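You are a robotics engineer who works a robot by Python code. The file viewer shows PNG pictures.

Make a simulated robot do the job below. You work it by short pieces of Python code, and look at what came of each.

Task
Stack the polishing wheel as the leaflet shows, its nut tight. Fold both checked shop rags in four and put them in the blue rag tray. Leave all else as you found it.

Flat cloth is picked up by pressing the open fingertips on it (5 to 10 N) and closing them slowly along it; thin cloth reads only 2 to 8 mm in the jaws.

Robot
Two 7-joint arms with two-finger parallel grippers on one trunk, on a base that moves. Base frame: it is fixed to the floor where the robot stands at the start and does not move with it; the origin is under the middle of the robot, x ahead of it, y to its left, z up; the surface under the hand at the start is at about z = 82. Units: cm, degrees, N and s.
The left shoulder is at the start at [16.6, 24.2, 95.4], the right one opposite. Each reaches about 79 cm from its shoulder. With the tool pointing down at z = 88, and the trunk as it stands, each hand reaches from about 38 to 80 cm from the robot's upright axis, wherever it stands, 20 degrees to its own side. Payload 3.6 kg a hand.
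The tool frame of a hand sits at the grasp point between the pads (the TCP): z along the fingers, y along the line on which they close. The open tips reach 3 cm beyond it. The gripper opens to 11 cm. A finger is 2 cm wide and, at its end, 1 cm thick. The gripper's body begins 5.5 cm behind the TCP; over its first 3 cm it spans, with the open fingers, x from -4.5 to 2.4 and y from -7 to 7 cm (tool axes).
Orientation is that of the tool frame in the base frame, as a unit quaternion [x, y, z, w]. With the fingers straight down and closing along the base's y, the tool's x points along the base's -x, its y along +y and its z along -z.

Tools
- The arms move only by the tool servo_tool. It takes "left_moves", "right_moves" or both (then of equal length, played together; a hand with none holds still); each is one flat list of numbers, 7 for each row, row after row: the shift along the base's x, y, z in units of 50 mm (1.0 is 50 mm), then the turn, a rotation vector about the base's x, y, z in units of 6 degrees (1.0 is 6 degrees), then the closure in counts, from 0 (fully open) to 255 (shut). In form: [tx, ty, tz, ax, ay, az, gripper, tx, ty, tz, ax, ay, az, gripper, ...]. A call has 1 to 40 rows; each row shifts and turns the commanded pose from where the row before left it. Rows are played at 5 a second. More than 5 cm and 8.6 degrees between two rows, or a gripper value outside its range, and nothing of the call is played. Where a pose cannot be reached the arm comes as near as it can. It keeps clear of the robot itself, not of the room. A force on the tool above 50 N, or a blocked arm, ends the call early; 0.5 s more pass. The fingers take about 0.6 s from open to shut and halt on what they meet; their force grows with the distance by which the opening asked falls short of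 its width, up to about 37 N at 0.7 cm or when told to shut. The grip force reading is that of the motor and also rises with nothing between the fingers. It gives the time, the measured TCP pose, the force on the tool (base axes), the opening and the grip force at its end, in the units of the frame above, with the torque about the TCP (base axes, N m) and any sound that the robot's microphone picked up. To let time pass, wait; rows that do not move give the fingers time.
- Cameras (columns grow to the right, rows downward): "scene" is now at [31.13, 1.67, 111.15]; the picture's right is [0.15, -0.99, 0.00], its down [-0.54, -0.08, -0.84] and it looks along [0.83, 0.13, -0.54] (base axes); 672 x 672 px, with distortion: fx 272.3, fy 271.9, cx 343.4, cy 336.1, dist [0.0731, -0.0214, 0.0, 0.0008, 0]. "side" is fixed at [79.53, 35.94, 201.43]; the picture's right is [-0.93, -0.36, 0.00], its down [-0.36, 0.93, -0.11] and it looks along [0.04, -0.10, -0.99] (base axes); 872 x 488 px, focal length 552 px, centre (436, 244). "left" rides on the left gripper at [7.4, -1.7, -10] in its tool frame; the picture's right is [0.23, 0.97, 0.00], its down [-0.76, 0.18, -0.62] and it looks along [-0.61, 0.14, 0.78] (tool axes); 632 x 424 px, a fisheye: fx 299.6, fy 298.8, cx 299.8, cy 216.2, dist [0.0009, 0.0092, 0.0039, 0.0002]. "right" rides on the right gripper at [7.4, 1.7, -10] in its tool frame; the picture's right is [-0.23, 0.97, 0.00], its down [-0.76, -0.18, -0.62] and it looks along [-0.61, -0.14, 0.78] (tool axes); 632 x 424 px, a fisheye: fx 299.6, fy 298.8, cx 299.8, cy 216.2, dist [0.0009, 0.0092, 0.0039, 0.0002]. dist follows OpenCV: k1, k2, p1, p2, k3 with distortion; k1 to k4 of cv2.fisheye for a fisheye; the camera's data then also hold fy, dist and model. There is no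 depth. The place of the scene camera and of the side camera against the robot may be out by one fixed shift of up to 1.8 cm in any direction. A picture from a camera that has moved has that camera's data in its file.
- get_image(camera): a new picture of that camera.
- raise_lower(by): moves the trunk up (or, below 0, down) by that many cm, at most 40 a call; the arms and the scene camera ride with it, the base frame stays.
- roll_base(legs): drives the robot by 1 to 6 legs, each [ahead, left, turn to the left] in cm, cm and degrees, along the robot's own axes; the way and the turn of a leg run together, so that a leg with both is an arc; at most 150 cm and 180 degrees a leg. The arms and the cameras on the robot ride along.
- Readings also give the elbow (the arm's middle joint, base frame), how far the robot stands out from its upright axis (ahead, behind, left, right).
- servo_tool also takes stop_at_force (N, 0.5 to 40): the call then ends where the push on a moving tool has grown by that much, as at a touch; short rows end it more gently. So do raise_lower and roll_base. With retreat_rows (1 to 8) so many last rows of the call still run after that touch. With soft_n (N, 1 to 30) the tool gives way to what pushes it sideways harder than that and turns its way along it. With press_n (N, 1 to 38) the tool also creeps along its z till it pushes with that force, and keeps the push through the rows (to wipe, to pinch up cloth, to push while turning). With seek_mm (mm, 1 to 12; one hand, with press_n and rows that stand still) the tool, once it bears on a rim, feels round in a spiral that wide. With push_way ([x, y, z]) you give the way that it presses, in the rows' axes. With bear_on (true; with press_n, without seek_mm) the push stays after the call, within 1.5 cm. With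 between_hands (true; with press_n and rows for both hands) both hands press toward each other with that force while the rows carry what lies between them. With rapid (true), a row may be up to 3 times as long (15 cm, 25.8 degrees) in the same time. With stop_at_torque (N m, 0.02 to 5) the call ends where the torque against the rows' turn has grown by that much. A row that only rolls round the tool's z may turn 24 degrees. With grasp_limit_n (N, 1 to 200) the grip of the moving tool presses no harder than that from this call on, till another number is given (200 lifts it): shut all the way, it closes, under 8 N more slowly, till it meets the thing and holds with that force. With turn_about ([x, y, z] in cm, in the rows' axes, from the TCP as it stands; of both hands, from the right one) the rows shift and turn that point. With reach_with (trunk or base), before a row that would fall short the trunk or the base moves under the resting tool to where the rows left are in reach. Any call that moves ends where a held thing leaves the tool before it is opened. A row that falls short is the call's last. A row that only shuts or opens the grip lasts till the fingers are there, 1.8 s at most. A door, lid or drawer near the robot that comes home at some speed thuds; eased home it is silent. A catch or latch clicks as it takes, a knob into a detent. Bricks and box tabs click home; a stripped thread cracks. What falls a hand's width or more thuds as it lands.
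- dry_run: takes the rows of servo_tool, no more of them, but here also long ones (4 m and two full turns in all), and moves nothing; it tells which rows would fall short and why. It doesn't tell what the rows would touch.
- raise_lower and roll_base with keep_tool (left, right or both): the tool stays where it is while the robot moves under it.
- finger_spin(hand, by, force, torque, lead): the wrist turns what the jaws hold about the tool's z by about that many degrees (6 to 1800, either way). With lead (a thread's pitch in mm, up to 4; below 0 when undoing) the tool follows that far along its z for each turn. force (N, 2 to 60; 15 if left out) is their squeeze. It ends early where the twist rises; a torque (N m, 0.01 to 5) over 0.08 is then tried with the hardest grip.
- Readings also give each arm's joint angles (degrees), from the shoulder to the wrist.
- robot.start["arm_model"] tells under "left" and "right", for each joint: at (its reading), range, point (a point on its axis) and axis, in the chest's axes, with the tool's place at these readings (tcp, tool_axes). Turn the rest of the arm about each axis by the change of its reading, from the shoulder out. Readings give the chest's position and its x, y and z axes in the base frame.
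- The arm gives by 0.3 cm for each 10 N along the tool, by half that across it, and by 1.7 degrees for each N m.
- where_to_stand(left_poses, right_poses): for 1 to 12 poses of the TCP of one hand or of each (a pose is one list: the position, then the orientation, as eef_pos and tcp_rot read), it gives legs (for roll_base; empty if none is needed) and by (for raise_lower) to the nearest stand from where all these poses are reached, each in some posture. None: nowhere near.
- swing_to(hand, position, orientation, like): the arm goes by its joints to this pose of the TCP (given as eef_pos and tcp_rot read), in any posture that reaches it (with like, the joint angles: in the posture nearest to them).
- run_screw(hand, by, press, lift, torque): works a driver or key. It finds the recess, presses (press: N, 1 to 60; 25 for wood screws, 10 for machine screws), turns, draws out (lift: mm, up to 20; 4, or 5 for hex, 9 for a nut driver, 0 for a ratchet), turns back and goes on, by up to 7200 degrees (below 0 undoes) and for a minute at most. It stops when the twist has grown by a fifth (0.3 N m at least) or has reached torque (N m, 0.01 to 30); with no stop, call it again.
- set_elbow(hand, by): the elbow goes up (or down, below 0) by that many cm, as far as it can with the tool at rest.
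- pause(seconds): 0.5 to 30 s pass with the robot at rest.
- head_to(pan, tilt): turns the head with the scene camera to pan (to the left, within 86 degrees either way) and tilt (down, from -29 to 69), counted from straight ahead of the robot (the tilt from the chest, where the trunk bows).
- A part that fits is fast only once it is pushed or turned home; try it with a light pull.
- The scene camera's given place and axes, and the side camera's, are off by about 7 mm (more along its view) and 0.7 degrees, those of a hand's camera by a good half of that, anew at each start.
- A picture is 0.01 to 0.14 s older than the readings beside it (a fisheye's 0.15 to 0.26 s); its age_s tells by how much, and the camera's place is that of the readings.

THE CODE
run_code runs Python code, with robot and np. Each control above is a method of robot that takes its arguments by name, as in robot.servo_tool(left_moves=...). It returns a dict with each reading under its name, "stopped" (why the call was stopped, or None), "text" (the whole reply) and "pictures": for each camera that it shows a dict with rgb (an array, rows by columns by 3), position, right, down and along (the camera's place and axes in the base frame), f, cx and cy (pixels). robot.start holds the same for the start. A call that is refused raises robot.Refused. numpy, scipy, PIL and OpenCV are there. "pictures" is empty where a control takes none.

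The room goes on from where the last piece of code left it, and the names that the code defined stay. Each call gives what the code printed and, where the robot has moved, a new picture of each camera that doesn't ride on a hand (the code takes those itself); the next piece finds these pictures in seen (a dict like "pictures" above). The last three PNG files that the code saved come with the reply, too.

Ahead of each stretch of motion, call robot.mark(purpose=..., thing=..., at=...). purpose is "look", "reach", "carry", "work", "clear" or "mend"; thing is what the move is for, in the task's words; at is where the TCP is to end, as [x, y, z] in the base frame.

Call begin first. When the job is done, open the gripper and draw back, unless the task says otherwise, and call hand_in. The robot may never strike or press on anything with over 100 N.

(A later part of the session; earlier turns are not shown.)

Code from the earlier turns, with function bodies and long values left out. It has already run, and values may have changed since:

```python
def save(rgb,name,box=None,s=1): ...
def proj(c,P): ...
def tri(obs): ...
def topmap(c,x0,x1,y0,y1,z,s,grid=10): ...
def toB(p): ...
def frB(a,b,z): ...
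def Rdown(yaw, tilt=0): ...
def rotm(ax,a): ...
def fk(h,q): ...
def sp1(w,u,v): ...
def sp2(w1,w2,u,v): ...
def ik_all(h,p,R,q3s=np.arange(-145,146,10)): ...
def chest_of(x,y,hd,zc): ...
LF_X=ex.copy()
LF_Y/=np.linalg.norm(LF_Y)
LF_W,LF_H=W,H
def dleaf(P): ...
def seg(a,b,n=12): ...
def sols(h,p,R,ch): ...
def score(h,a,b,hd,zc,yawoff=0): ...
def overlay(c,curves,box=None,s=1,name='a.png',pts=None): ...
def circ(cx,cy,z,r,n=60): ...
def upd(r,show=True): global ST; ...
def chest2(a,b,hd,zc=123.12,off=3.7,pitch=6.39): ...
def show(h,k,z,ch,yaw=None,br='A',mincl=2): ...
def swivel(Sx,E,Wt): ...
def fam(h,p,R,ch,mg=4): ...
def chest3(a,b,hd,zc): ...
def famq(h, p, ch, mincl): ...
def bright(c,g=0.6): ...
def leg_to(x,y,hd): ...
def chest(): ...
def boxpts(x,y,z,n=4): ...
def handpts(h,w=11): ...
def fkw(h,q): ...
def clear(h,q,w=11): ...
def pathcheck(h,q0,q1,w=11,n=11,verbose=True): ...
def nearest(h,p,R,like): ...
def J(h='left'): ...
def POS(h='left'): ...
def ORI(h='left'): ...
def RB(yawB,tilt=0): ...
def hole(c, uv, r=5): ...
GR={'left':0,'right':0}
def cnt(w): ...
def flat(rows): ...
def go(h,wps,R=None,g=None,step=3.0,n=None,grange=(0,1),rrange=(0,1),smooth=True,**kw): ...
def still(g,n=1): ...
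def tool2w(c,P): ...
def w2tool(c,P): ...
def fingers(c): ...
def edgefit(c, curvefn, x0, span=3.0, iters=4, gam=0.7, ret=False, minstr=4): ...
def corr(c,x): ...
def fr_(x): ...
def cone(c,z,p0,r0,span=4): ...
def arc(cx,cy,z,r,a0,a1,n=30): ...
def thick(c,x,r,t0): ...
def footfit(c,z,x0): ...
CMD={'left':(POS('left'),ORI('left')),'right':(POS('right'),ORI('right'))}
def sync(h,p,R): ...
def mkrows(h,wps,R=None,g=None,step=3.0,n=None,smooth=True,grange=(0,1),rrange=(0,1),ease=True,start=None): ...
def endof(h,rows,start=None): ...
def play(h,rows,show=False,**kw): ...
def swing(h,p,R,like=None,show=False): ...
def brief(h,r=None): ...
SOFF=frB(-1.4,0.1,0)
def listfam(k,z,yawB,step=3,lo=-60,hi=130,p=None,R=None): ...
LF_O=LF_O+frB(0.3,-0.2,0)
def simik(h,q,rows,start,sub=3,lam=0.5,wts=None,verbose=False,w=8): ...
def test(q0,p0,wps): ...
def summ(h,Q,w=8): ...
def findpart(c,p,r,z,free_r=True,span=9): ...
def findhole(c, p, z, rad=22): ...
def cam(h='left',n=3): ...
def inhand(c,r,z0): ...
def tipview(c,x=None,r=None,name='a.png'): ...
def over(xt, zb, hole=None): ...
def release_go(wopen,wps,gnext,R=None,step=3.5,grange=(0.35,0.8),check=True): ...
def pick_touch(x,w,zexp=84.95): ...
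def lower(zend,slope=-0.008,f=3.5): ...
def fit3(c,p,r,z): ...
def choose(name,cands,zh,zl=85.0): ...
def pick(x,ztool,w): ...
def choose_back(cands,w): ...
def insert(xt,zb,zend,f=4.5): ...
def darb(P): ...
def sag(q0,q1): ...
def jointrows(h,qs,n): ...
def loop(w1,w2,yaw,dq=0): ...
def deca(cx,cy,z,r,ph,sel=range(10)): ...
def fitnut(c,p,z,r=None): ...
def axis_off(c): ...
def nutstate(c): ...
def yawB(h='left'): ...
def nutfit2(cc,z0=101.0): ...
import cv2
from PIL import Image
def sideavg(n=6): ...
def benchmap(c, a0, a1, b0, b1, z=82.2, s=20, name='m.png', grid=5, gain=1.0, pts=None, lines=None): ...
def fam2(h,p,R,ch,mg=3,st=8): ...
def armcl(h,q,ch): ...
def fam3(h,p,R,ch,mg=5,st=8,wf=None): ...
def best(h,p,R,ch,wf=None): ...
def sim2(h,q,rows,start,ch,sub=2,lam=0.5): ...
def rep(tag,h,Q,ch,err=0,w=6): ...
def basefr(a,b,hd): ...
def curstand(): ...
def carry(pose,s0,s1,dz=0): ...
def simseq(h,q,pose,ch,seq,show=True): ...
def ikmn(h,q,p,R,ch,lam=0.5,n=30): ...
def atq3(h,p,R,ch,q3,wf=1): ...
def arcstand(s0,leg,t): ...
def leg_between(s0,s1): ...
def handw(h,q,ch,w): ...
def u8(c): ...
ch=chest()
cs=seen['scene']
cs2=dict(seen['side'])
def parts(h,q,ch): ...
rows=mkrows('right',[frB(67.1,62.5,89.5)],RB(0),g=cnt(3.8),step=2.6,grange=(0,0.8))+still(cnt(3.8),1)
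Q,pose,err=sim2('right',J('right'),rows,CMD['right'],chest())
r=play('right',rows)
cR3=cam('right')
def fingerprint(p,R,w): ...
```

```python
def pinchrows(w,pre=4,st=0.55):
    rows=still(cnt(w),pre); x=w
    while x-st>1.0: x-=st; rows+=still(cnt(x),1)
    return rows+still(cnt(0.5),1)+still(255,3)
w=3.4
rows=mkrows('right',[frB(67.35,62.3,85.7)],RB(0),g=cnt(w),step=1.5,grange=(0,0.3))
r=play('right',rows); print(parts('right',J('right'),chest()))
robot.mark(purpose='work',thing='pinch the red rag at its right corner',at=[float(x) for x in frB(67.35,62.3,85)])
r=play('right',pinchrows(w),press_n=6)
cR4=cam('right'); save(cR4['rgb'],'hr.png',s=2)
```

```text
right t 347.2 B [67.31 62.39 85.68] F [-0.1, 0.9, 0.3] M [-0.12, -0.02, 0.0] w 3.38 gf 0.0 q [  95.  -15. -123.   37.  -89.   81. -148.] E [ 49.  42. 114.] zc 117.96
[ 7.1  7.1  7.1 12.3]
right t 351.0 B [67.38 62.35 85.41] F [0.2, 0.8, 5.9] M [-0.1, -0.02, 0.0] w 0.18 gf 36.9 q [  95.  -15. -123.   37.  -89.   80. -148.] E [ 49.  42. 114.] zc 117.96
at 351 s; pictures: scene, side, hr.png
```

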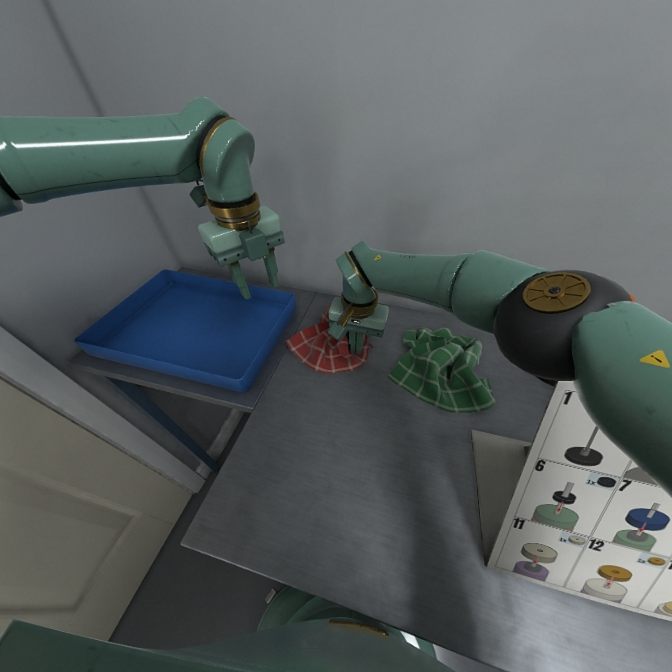

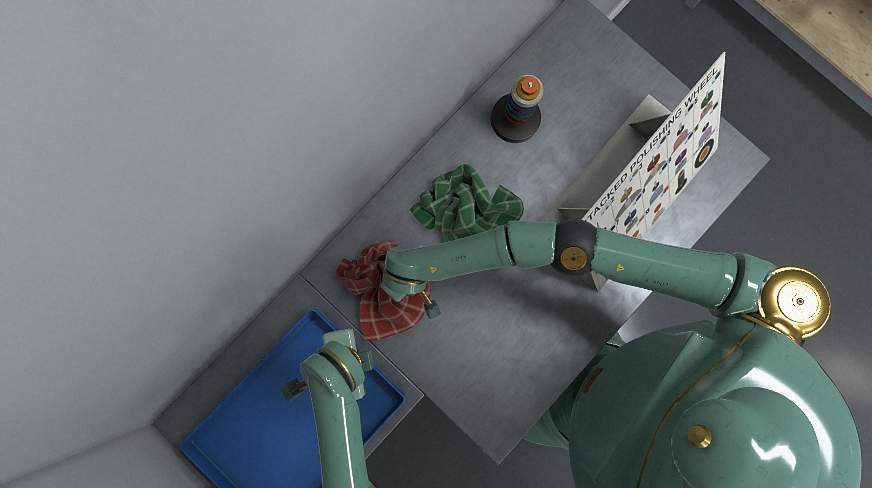

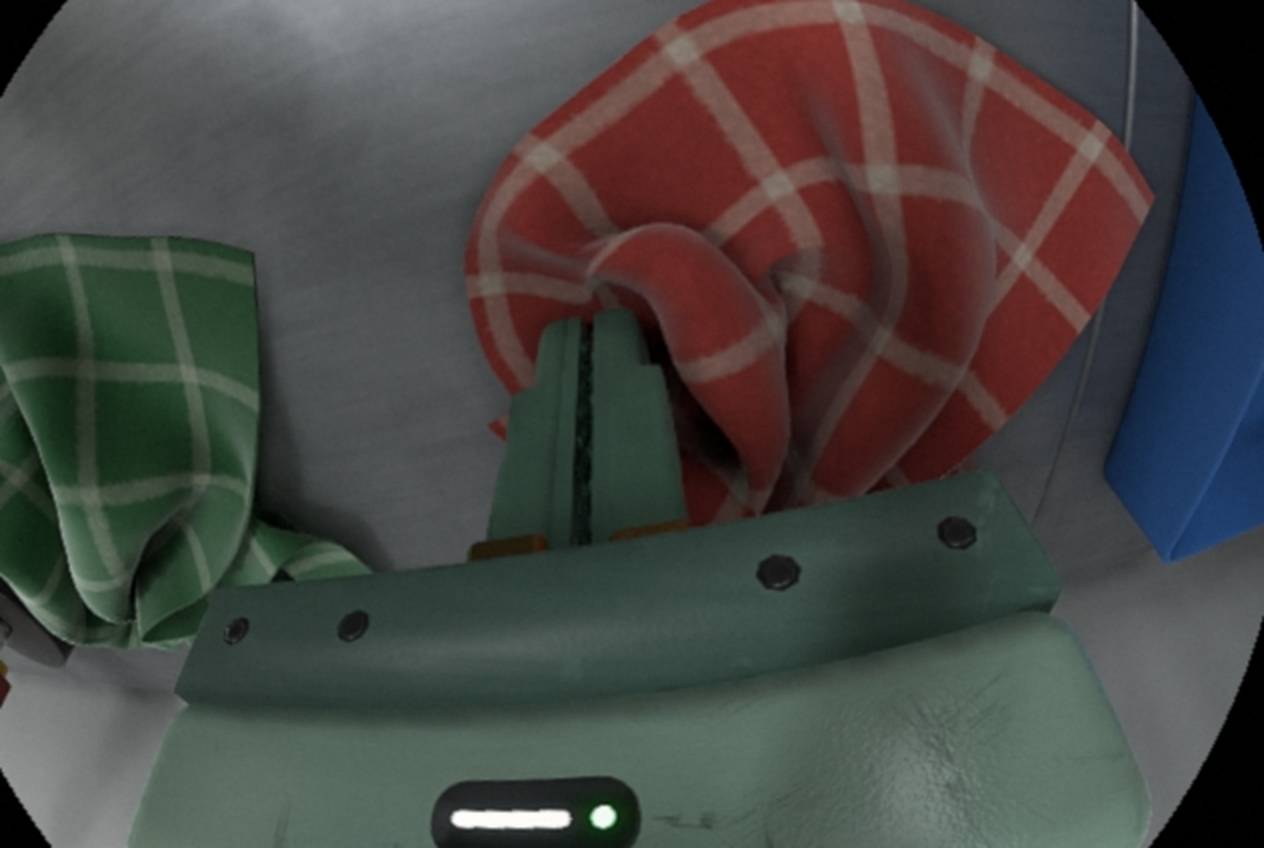

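```python
robot.mark(purpose='work',thing='lift the red rag by its right corner',at=[float(x) for x in frB(66.3,61,90)])
r=play('right',mkrows('right',[frB(67.2,62.1,87.5),frB(66.3,61,90)],RB(-10),step=1.6)+still(255,1))
cR4=cam('right'); save(cR4['rgb'],'hr.png',s=2)
cL3=cam('left'); save(cL3['rgb'],'hl.png',s=2)
```

```text
right t 352.3 B [66.22 61.   89.87] F [-0.1, 1.0, -0.2] M [-0.13, -0.02, 0.03] w 0.14 gf 36.7 q [ 103.   -8. -121.   53.  -89.   81. -132.] E [ 51.  38. 119.] zc 117.96
at 353 s; pictures: scene, side, hr.png, hl.png
```

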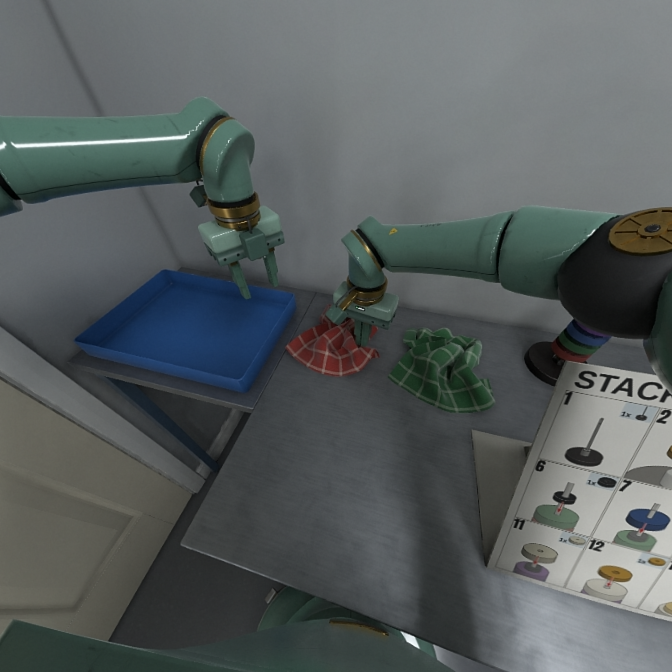

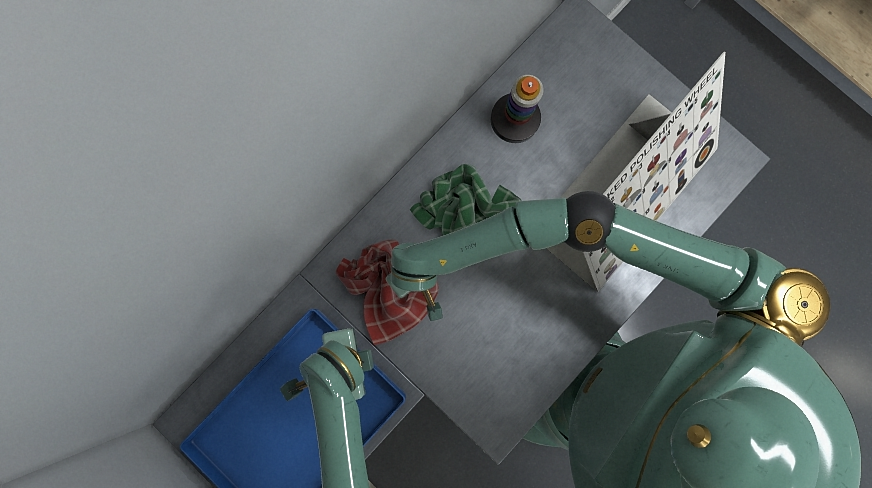

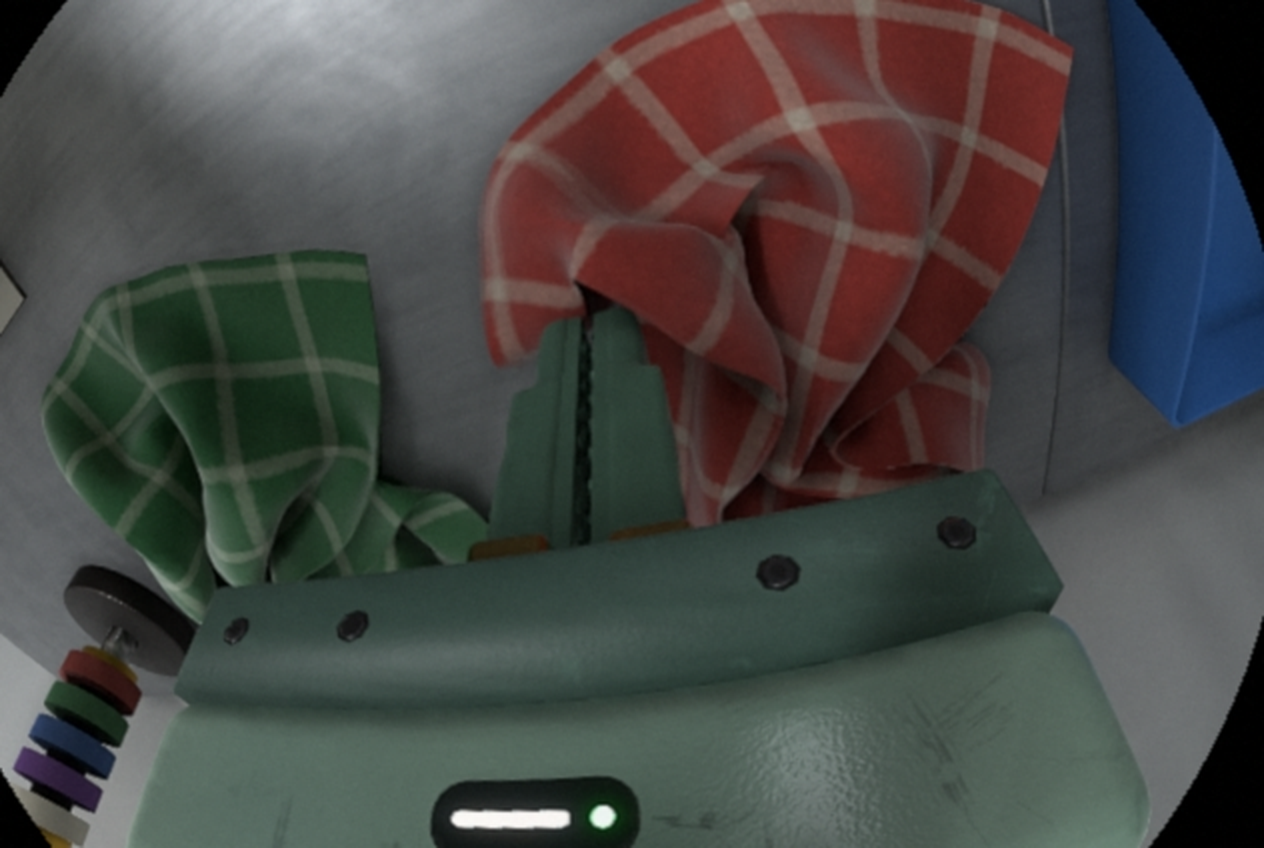

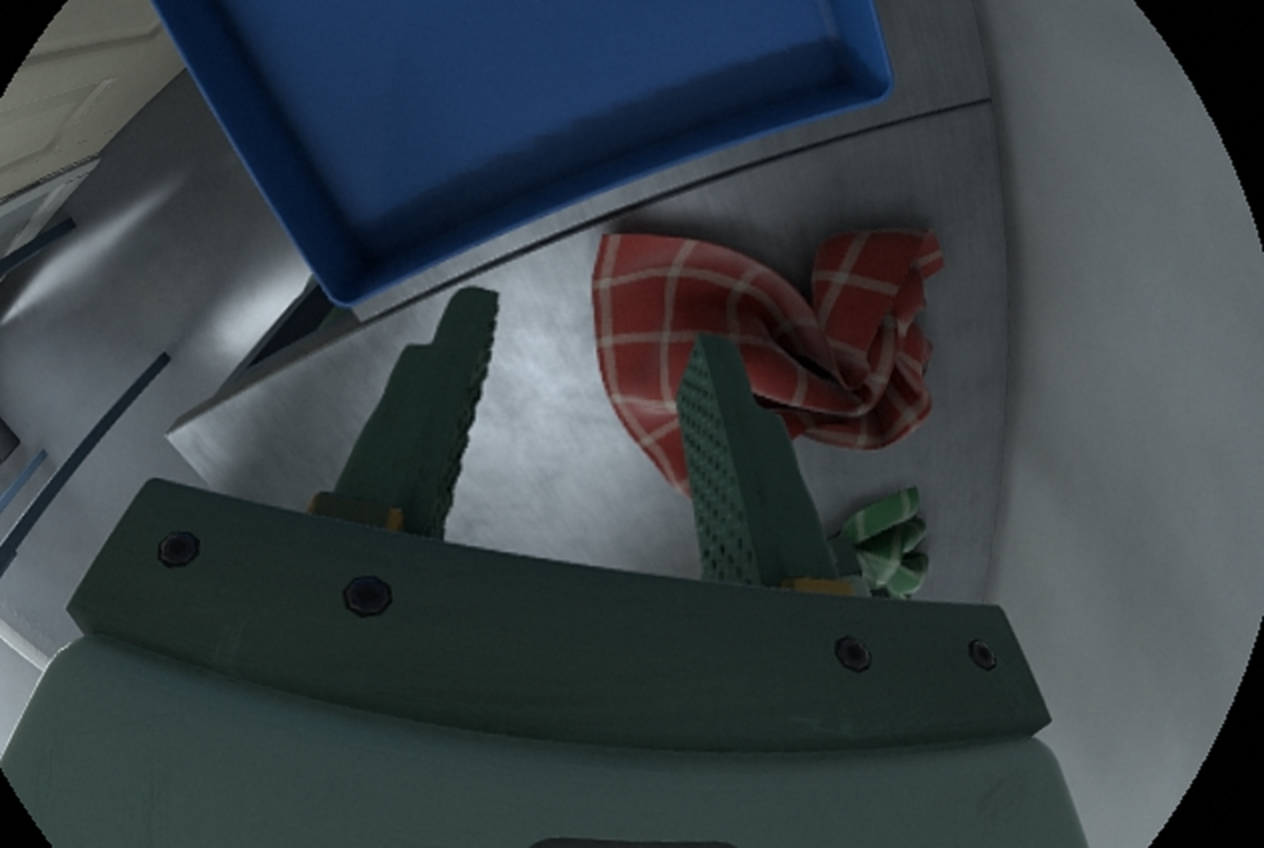

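```python
from scipy.spatial import cKDTree
def play2(rl,rr,show=False,**kw):
    n=max(len(rl),len(rr))
    rl=rl+still(rl[-1][6] if rl else GR['left'],n-len(rl)); rr=rr+still(rr[-1][6] if rr else GR['right'],n-len(rr))
    eL=endof('left',rl); eR=endof('right',rr)
    r=upd(robot.servo_tool(left_moves=flat(rl),right_moves=flat(rr),**kw),show)
    GR['left']=rl[-1][6]; GR['right']=rr[-1][6]; sync('left',*eL); sync('right',*eR); brief('left'); brief('right',r); return r
def check2(rl,rr):
    n=max(len(rl),len(rr)); ch=chest()
    rl=rl+still(rl[-1][6] if rl else GR['left'],n-len(rl)); rr=rr+still(rr[-1][6] if rr else GR['right'],n-len(rr))
    QL,_,e1=sim2('left',J('left'),rl,CMD['left'],ch); QR,_,e2=sim2('right',J('right'),rr,CMD['right'],ch)
    rep('chk','left',QL,ch,e1); rep('chk','right',QR,ch,e2)
    d=[cKDTree(handw('left',a,ch,11.02*(1-x[6]/255))).query(handw('right',b,ch,11.02*(1-y[6]/255)))[0].min() for a,b,x,y in zip(QL,QR,rl,rr)]
    print('n',n,'hand-hand min %.1f end %.1f'%(min(d),d[-1]),'elbow/leaflet min',np.min([parts('right',q,ch) for q in QR],0))
save(cR4['rgb'],'z.png',box=(240,100,360,220),s=7)
rr=mkrows('right',[frB(62,57.5,91.5)],RB(-30),n=7)
rl=mkrows('left',[frB(63.5,76.5,96),frB(64.2,73.7,90)],RB(-118),g=cnt(4.2),n=9)+still(cnt(4.2),1)
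check2(rl,rr)
robot.mark(purpose='reach',thing='red checked shop rag, left corner',at=[float(x) for x in frB(64.2,73.7,85)])
r=play2(rl,rr)
cL4=cam('left'); cR5=cam('right'); save(cL4['rgb'],'hl.png',s=2)
fp=fingerprint(POS('left'),ORI('left'),4.2)
ims=[benchmap(u8(k),54,74,62,82,z=82.3,s=32,gain=1.5,grid=2,name=None,lines=fp) for k in(cL4,cR5)]
Image.fromarray(np.hstack(ims)).save('m.png')
```

```text
chk        l q [  96.   29. -102.   82. -117.   91.   81.] E [ 43.  92. 116.] mg 44(j3) arm 32.5 hand 34.0 wall 13.6 arb 44.5 err 0.00
chk        r q [ 110.    2. -121.   77.  -92.   75.  -97.] E [ 52.  33. 122.] mg 16(j2) arm 5.3 hand 17.0 wall 14.7 arb 29.3 err 0.00
n 10 hand-hand min 4.0 end 4.0 elbow/leaflet min [10.7 10.8 10.6 12.9]
left t 355.0 B [64.23 73.68 89.81] F [-0.3, 0.1, 0.3] M [0.0, -0.03, 0.0] w 4.32 gf 0.1 q [  96.   29. -102.   81. -117.   91.   81.] E [ 43.  92. 116.] zc 117.96
right t 355.0 B [61.9  57.54 91.3 ] F [0.0, 0.9, -0.2] M [-0.13, -0.01, 0.03] w 0.14 gf 36.9 q [ 110.    2. -121.   77.  -92.   76.  -98.] E [ 52.  33. 122.] zc 117.96
at 355 s; pictures: scene, side, z.png, hl.png, m.png
```

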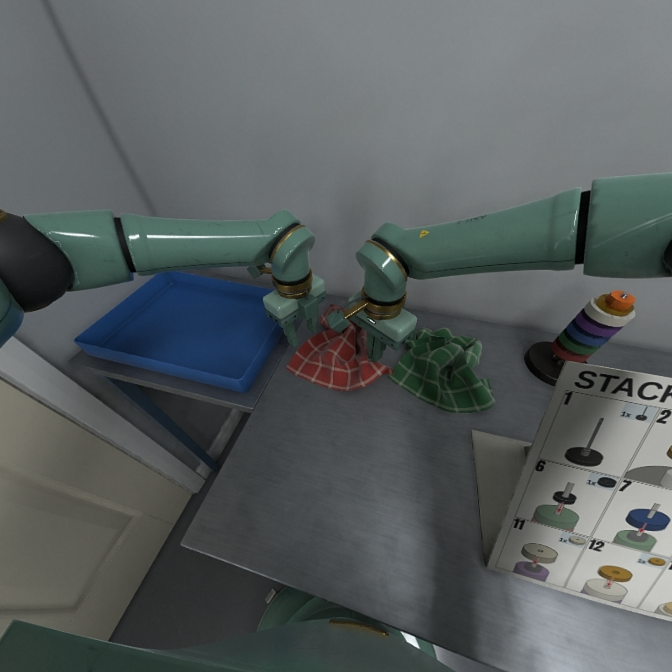

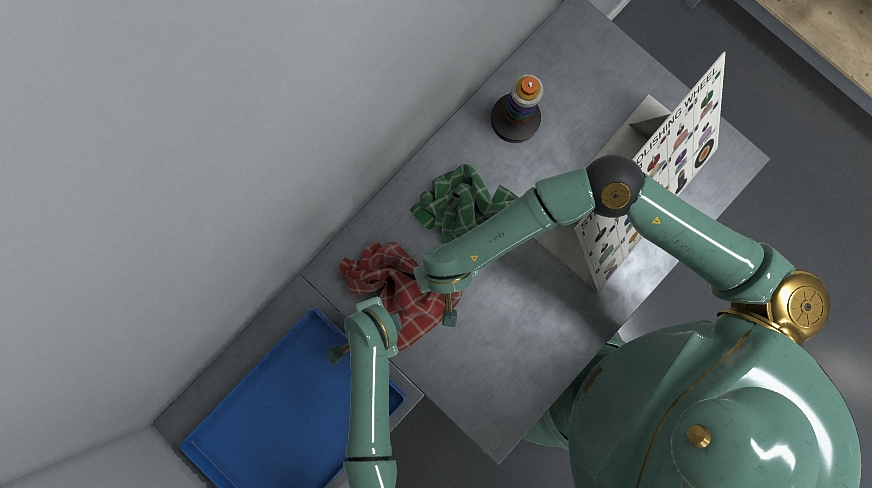

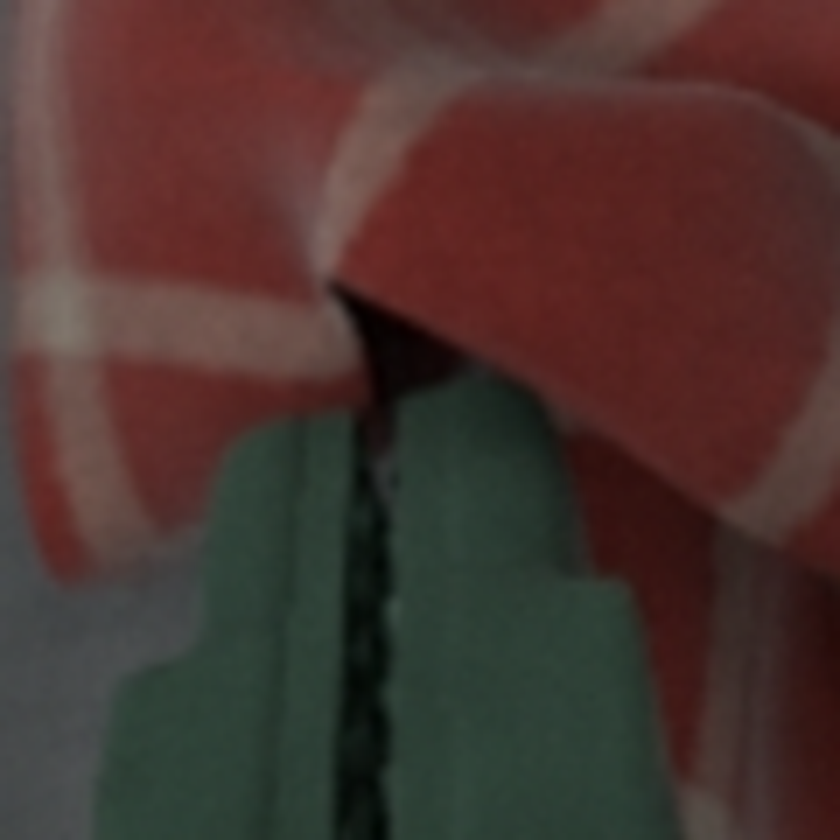

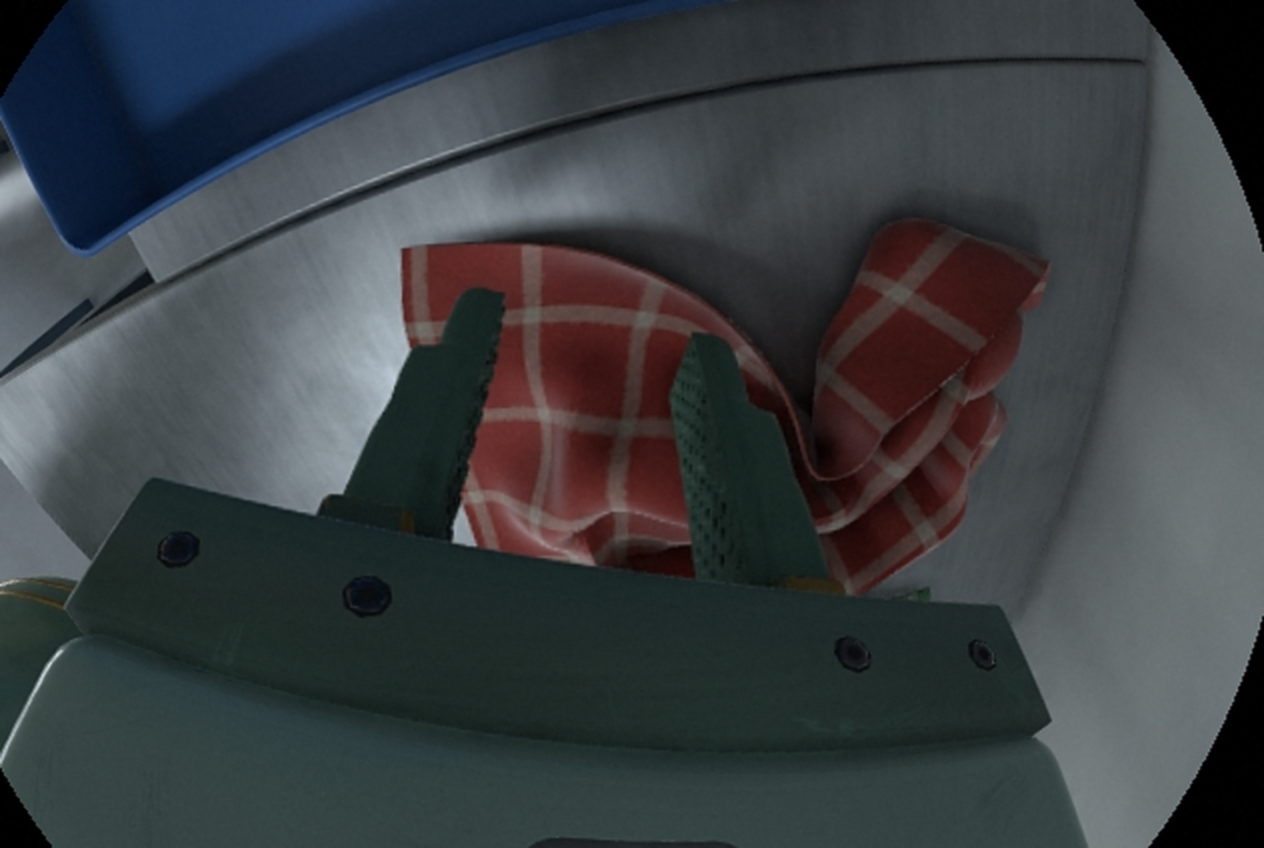

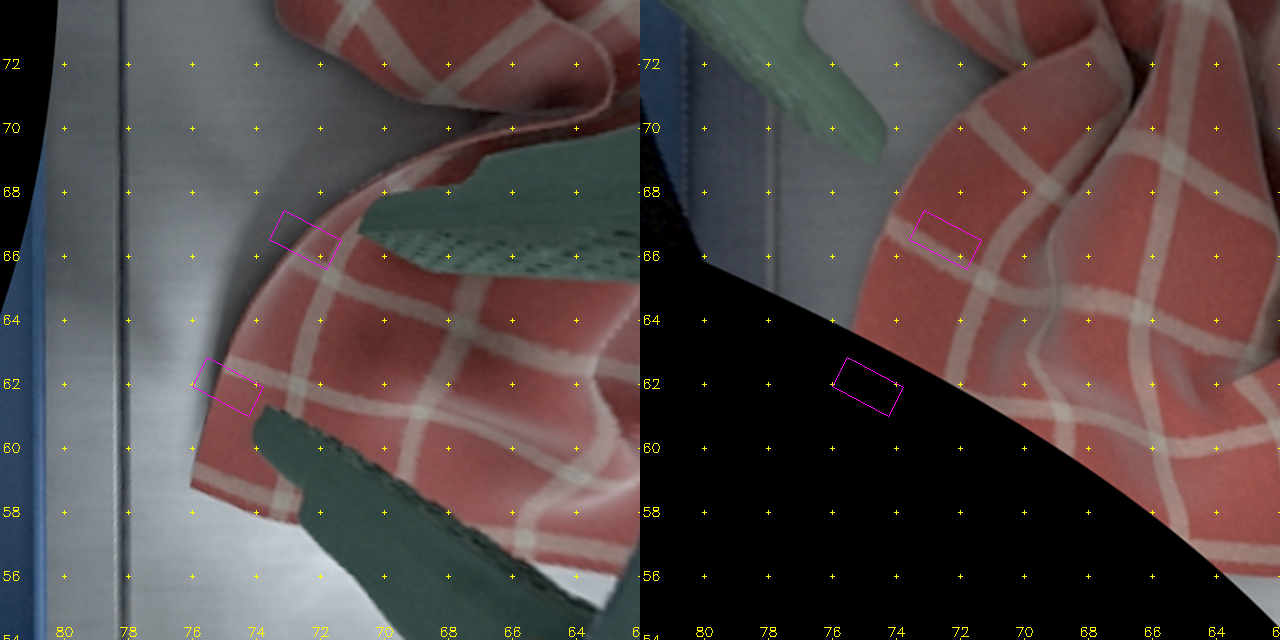

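```python
w=3.8
rl=mkrows('left',[frB(61.3,73.7,88),frB(60.8,73.7,85.5)],RB(-108),g=cnt(w),step=1.7,grange=(0,0.2),rrange=(0,0.7))
check2(rl,[])
robot.mark(purpose='reach',thing='red checked shop rag, left corner',at=[float(x) for x in frB(60.8,73.7,85)])
r=play('left',rl)
robot.mark(purpose='work',thing='pinch the red rag at its left corner',at=[float(x) for x in frB(60.8,73.7,85)])
r=play('left',pinchrows(w),press_n=6)
cL5=cam('left'); save(cL5['rgb'],'hl.png',s=2)
```

```text
chk        l q [  90.   32. -102.   89. -123.   87.   98.] E [ 41.  93. 113.] mg 41(j5) arm 31.6 hand 33.3 wall 14.6 arb 44.9 err 0.00
chk        r q [ 110.    2. -121.   77.  -92.   76.  -98.] E [ 52.  33. 122.] mg 25(j2) arm 8.0 hand 17.1 wall 17.6 arb 29.4 err 0.00
n 5 hand-hand min 3.9 end 4.7 elbow/leaflet min [13.4 13.9 12.8 13. ]
left t 356.4 B [60.84 73.69 85.31] F [-0.2, -0.2, 0.1] M [0.03, -0.02, 0.01] w 3.82 gf 0.0 q [  90.   32. -102.   88. -122.   88.   97.] E [ 41.  93. 113.] zc 117.96
left t 359.3 B [60.88 73.64 84.95] F [-0.7, -0.8, 6.2] M [0.05, 0.0, 0.0] w 0.25 gf 37.1 q [  90.   32. -102.   88. -123.   87.   98.] E [ 41.  93. 113.] zc 117.96
at 359 s; pictures: scene, side, hl.png
```

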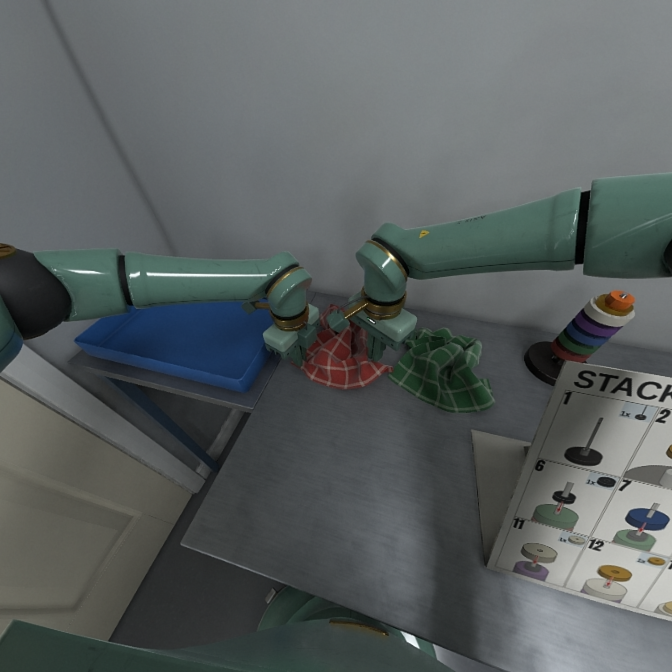

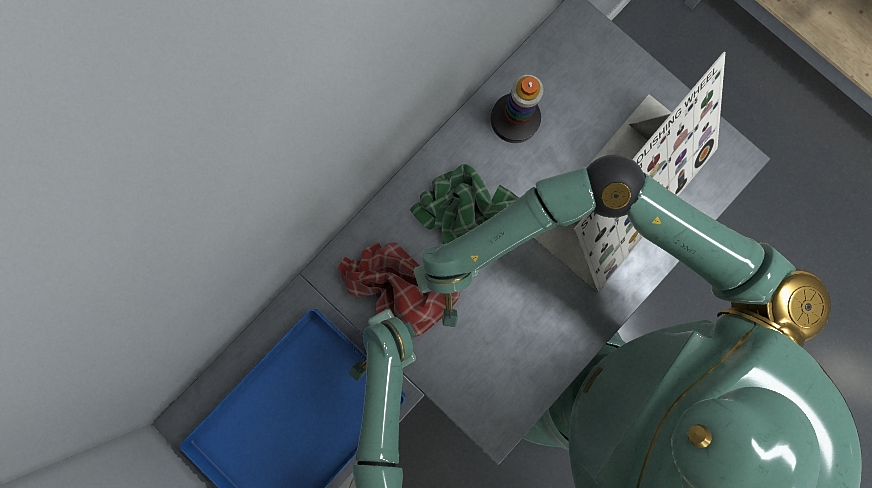

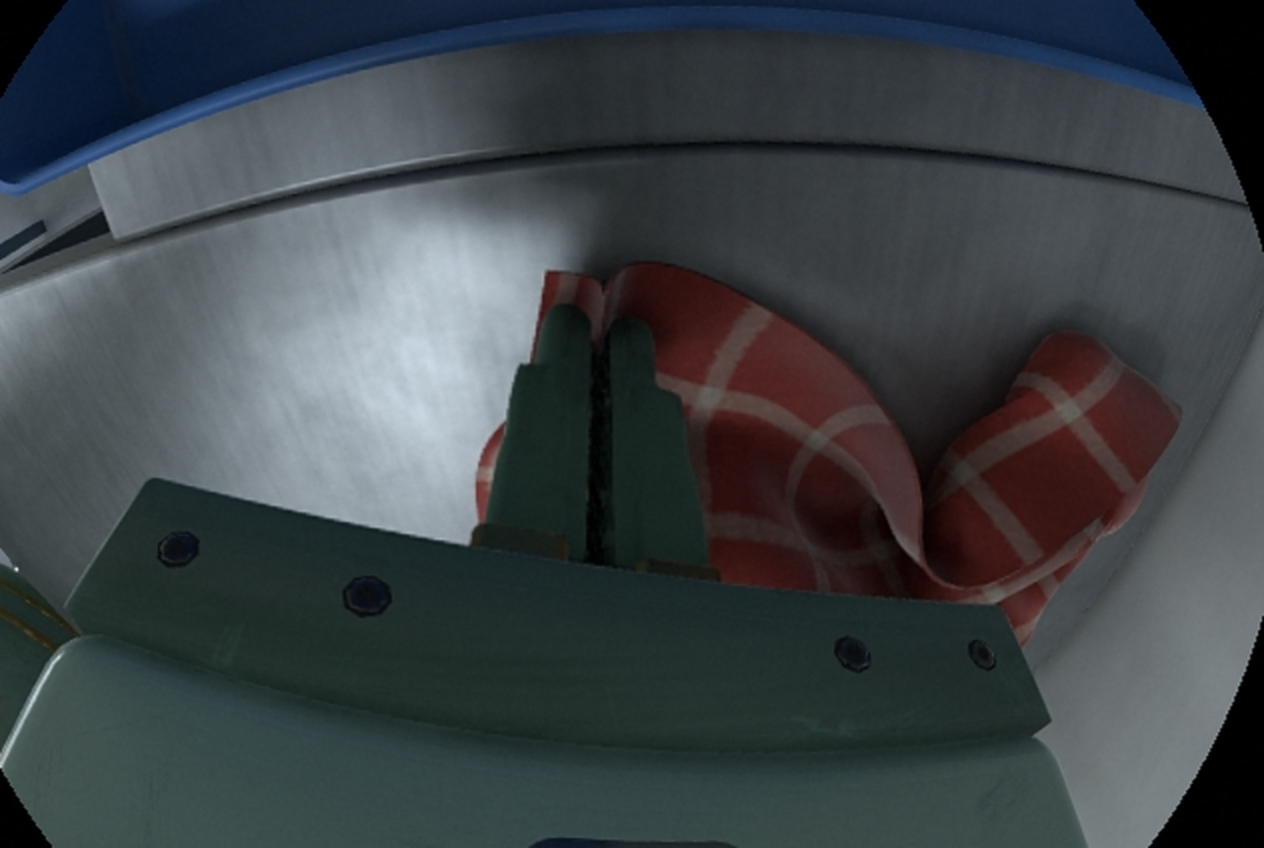

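```python
rl=mkrows('left',[frB(60.3,74.5,91),frB(55,76.5,102),frB(46,75,111)],RB(-90),n=16)+still(255,3)
rr=mkrows('right',[frB(60.5,56.5,94.5),frB(55,54.7,102.4),frB(46,52.5,111.4)],RB(-78),n=16)+still(255,3)
check2(rl,rr)
print([round(float(np.linalg.norm(endof('left',rl[:i])[0]-endof('right',rr[:i])[0])),1) for i in range(17)])
robot.mark(purpose='work',thing='lift the red rag by two corners so that it hangs open',at=[float(x) for x in frB(46,75,111)])
r=play2(rl,rr)
cL6=cam('left'); cR6=cam('right'); save(cL6['rgb'],'hl.png',s=1.5); save(cR6['rgb'],'hr.png',s=1.5)
```

```text
chk        l q [ 120.   51.  -89.  126. -109.  119.  119.] E [ 33. 101. 126.] mg 18(j4) arm 31.7 hand 33.5 wall 16.9 arb 46.0 err 0.00
chk        r q [ 139.   17. -105.  115.  -81.   88.  -33.] E [ 46.  24. 137.] mg 26(j2) arm 8.6 hand 10.7 wall 17.8 arb 29.3 err 0.00
n 19 hand-hand min 5.0 end 7.5 elbow/leaflet min [14.1 14.6 13.4 13.4]
[17.3, 17.6, 18.0, 18.5, 19.0, 19.6, 20.3, 21.0, 21.7, 22.3, 22.6, 22.8, 22.9, 22.8, 22.8, 22.6, 22.5]
left t 363.2 B [ 45.95  75.06 110.75] F [-0.5, -0.9, 0.2] M [0.05, -0.01, -0.04] w 0.25 gf 37.3 q [ 119.   51.  -88.  126. -110.  120.  118.] E [ 33. 101. 125.] zc 117.96
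right t 363.2 B [ 46.06  52.45 111.39] F [0.1, 1.1, 0.0] M [-0.08, -0.02, 0.03] w 0.14 gf 36.6 q [ 139.   17. -105.  116.  -81.   88.  -33.] E [ 46.  24. 137.] zc 117.96
at 364 s; pictures: scene, side, hl.png, hr.png
```

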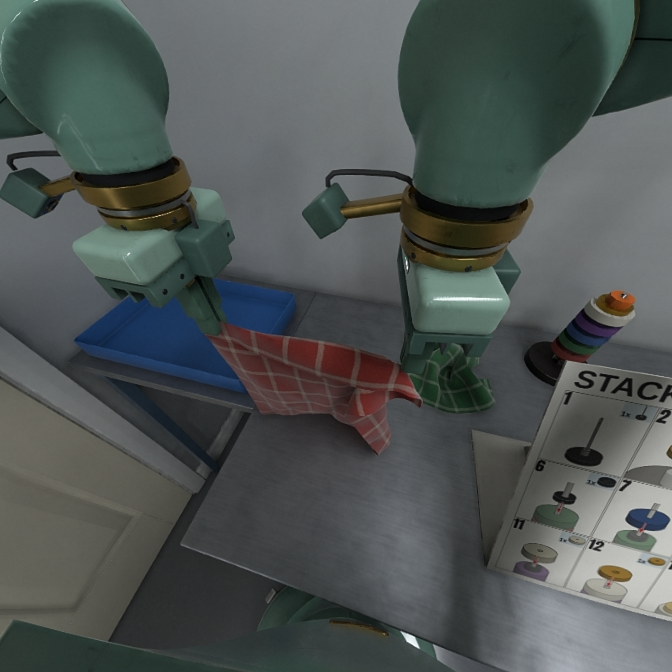

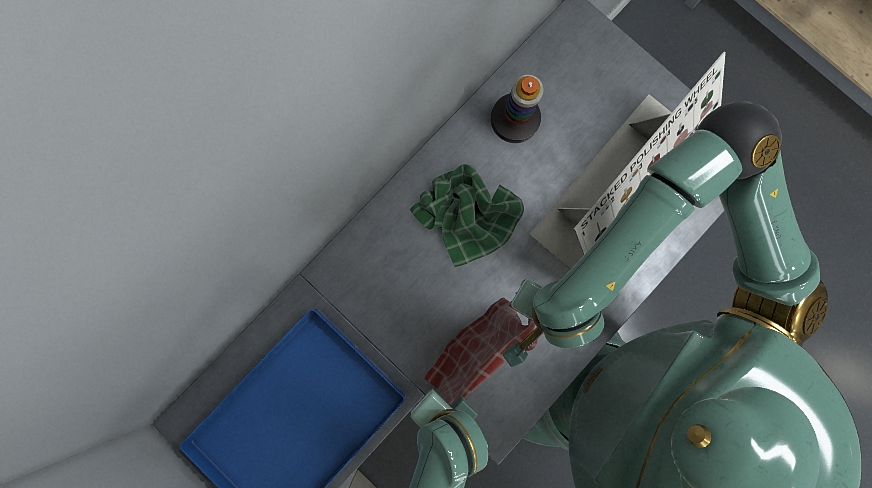

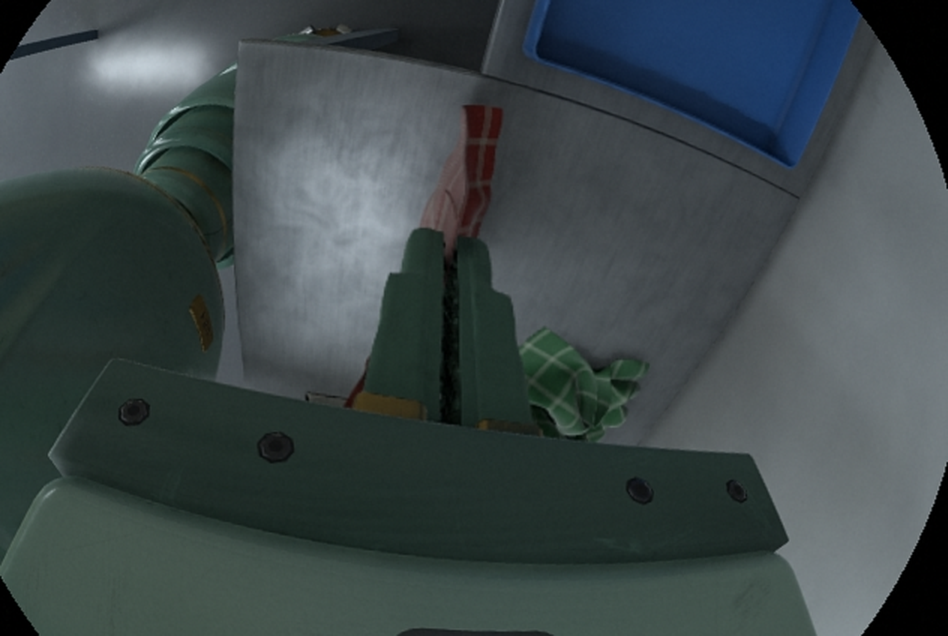

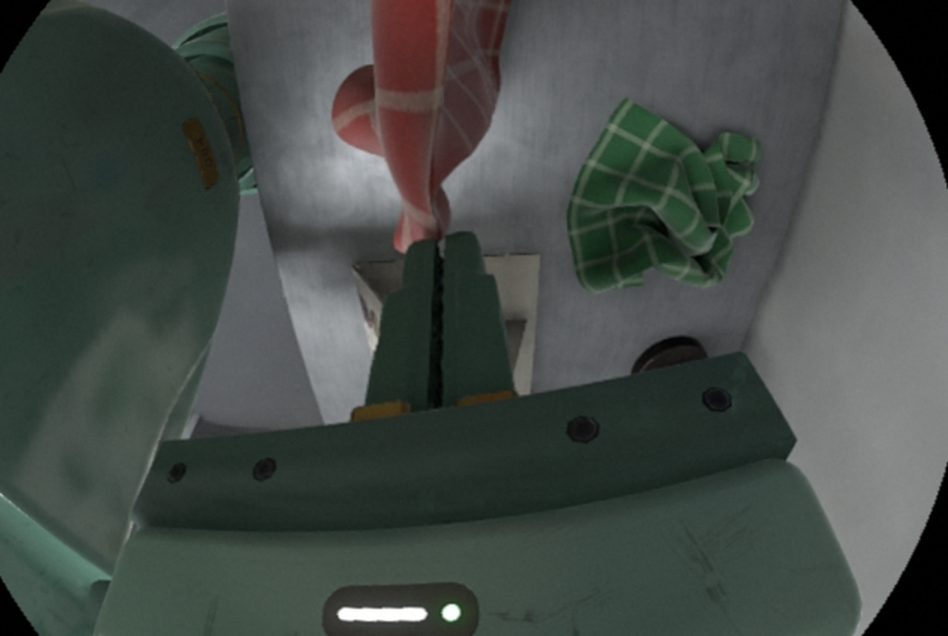

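```python
def sceneavg(n=4):
    cs=[robot.get_image(camera='scene')['pictures']['scene'] for i in range(n)]
    c=dict(cs[-1]); c['rgb']=np.mean([k['rgb'].astype(float) for k in cs],0).astype(np.uint8); return c
cs=sceneavg(); sd=sideavg(4)
def zoom(c,box,s,name,g=1.4):
    im=(255*(np.asarray(c['rgb'],float)/255)**(1/g)).clip(0,255).astype(np.uint8)
    x0,y0,x1,y1=box; im=cv2.resize(im[y0:y1,x0:x1],None,fx=s,fy=s,interpolation=cv2.INTER_CUBIC)
    if name: Image.fromarray(im).save(name)
    return im
_=zoom(cs,(190,290,450,480),5,'a.png')
_=zoom(sd,(400,260,570,430),6,'b.png')
print(toB(cs['position']))
```

```text
[ 28.63  54.41 131.23]
at 364 s; pictures: a.png, b.png
```

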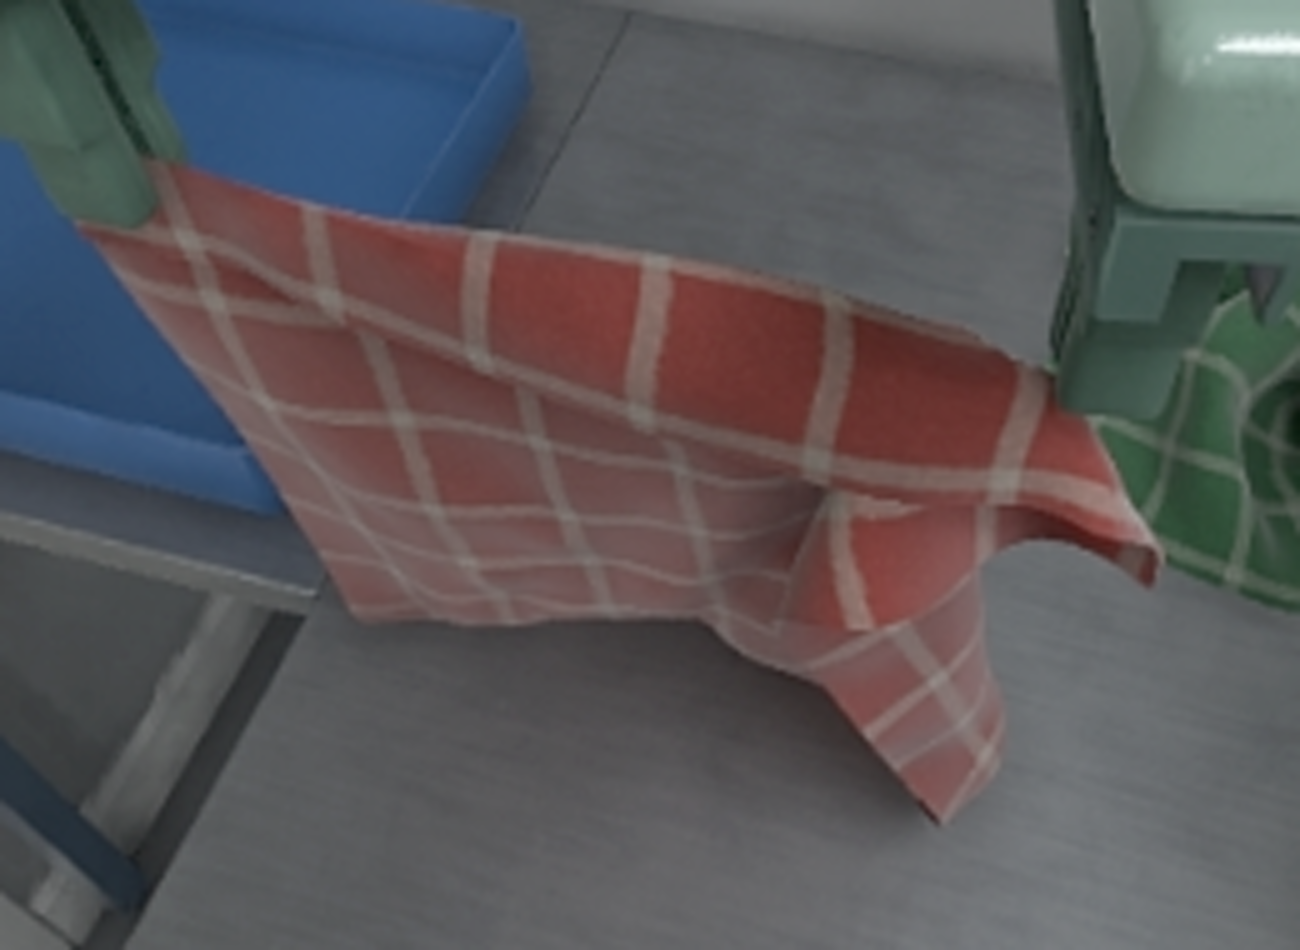

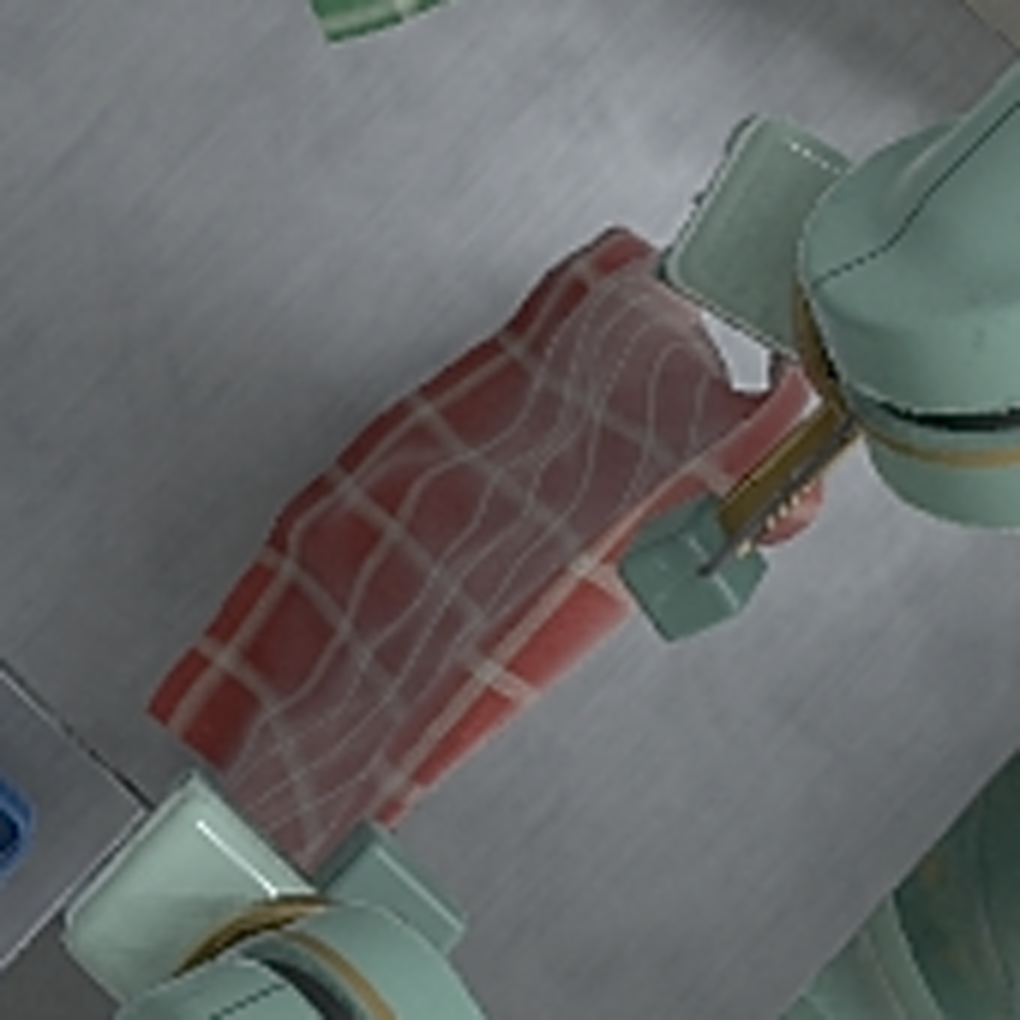

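```python
rl=mkrows('left',[frB(43,75,116)],RB(-90),n=4)+still(255,5)
rr=mkrows('right',[frB(43,52.3,116.4)],RB(-82),n=4)+still(255,5)
check2(rl,rr)
robot.mark(purpose='work',thing='let the red rag hang open',at=[float(x) for x in frB(43,75,116)])
r=play2(rl,rr)
cs=sceneavg(); sd=sideavg(4); cR7=cam('right')
_=zoom(cs,(150,280,470,500),4,'a.png')
_=zoom(sd,(410,270,590,450),5,'b.png')
_=zoom(cR7,(180,0,400,200),4,'c.png')
```

```text
chk        l q [ 126.   52.  -84.  127. -104.  127.  117.] E [ 32. 101. 128.] mg 17(j4) arm 37.8 hand 34.1 wall 33.0 arb 56.1 err 0.00
chk        r q [ 145.   18. -100.  115.  -75.   94.  -30.] E [ 44.  24. 139.] mg 25(j1) arm 20.2 hand 14.3 wall 32.4 arb 38.0 err 0.00
n 9 hand-hand min 7.7 end 8.0 elbow/leaflet min [25.7 29.5 28.5 26.5]
left t 365.7 B [ 43.03  74.96 116.03] F [-0.6, -0.9, 0.1] M [-0.01, -0.01, -0.04] w 0.25 gf 37.7 q [ 127.   52.  -85.  126. -104.  126.  117.] E [ 32. 101. 128.] zc 118.02
right t 365.7 B [ 43.01  52.24 116.39] F [0.5, 1.6, -0.3] M [-0.08, 0.0, 0.02] w 0.14 gf 37.3 q [ 145.   18. -100.  116.  -76.   94.  -30.] E [ 44.  24. 139.] zc 118.02
at 367 s; pictures: scene, side, a.png, b.png, c.png
```

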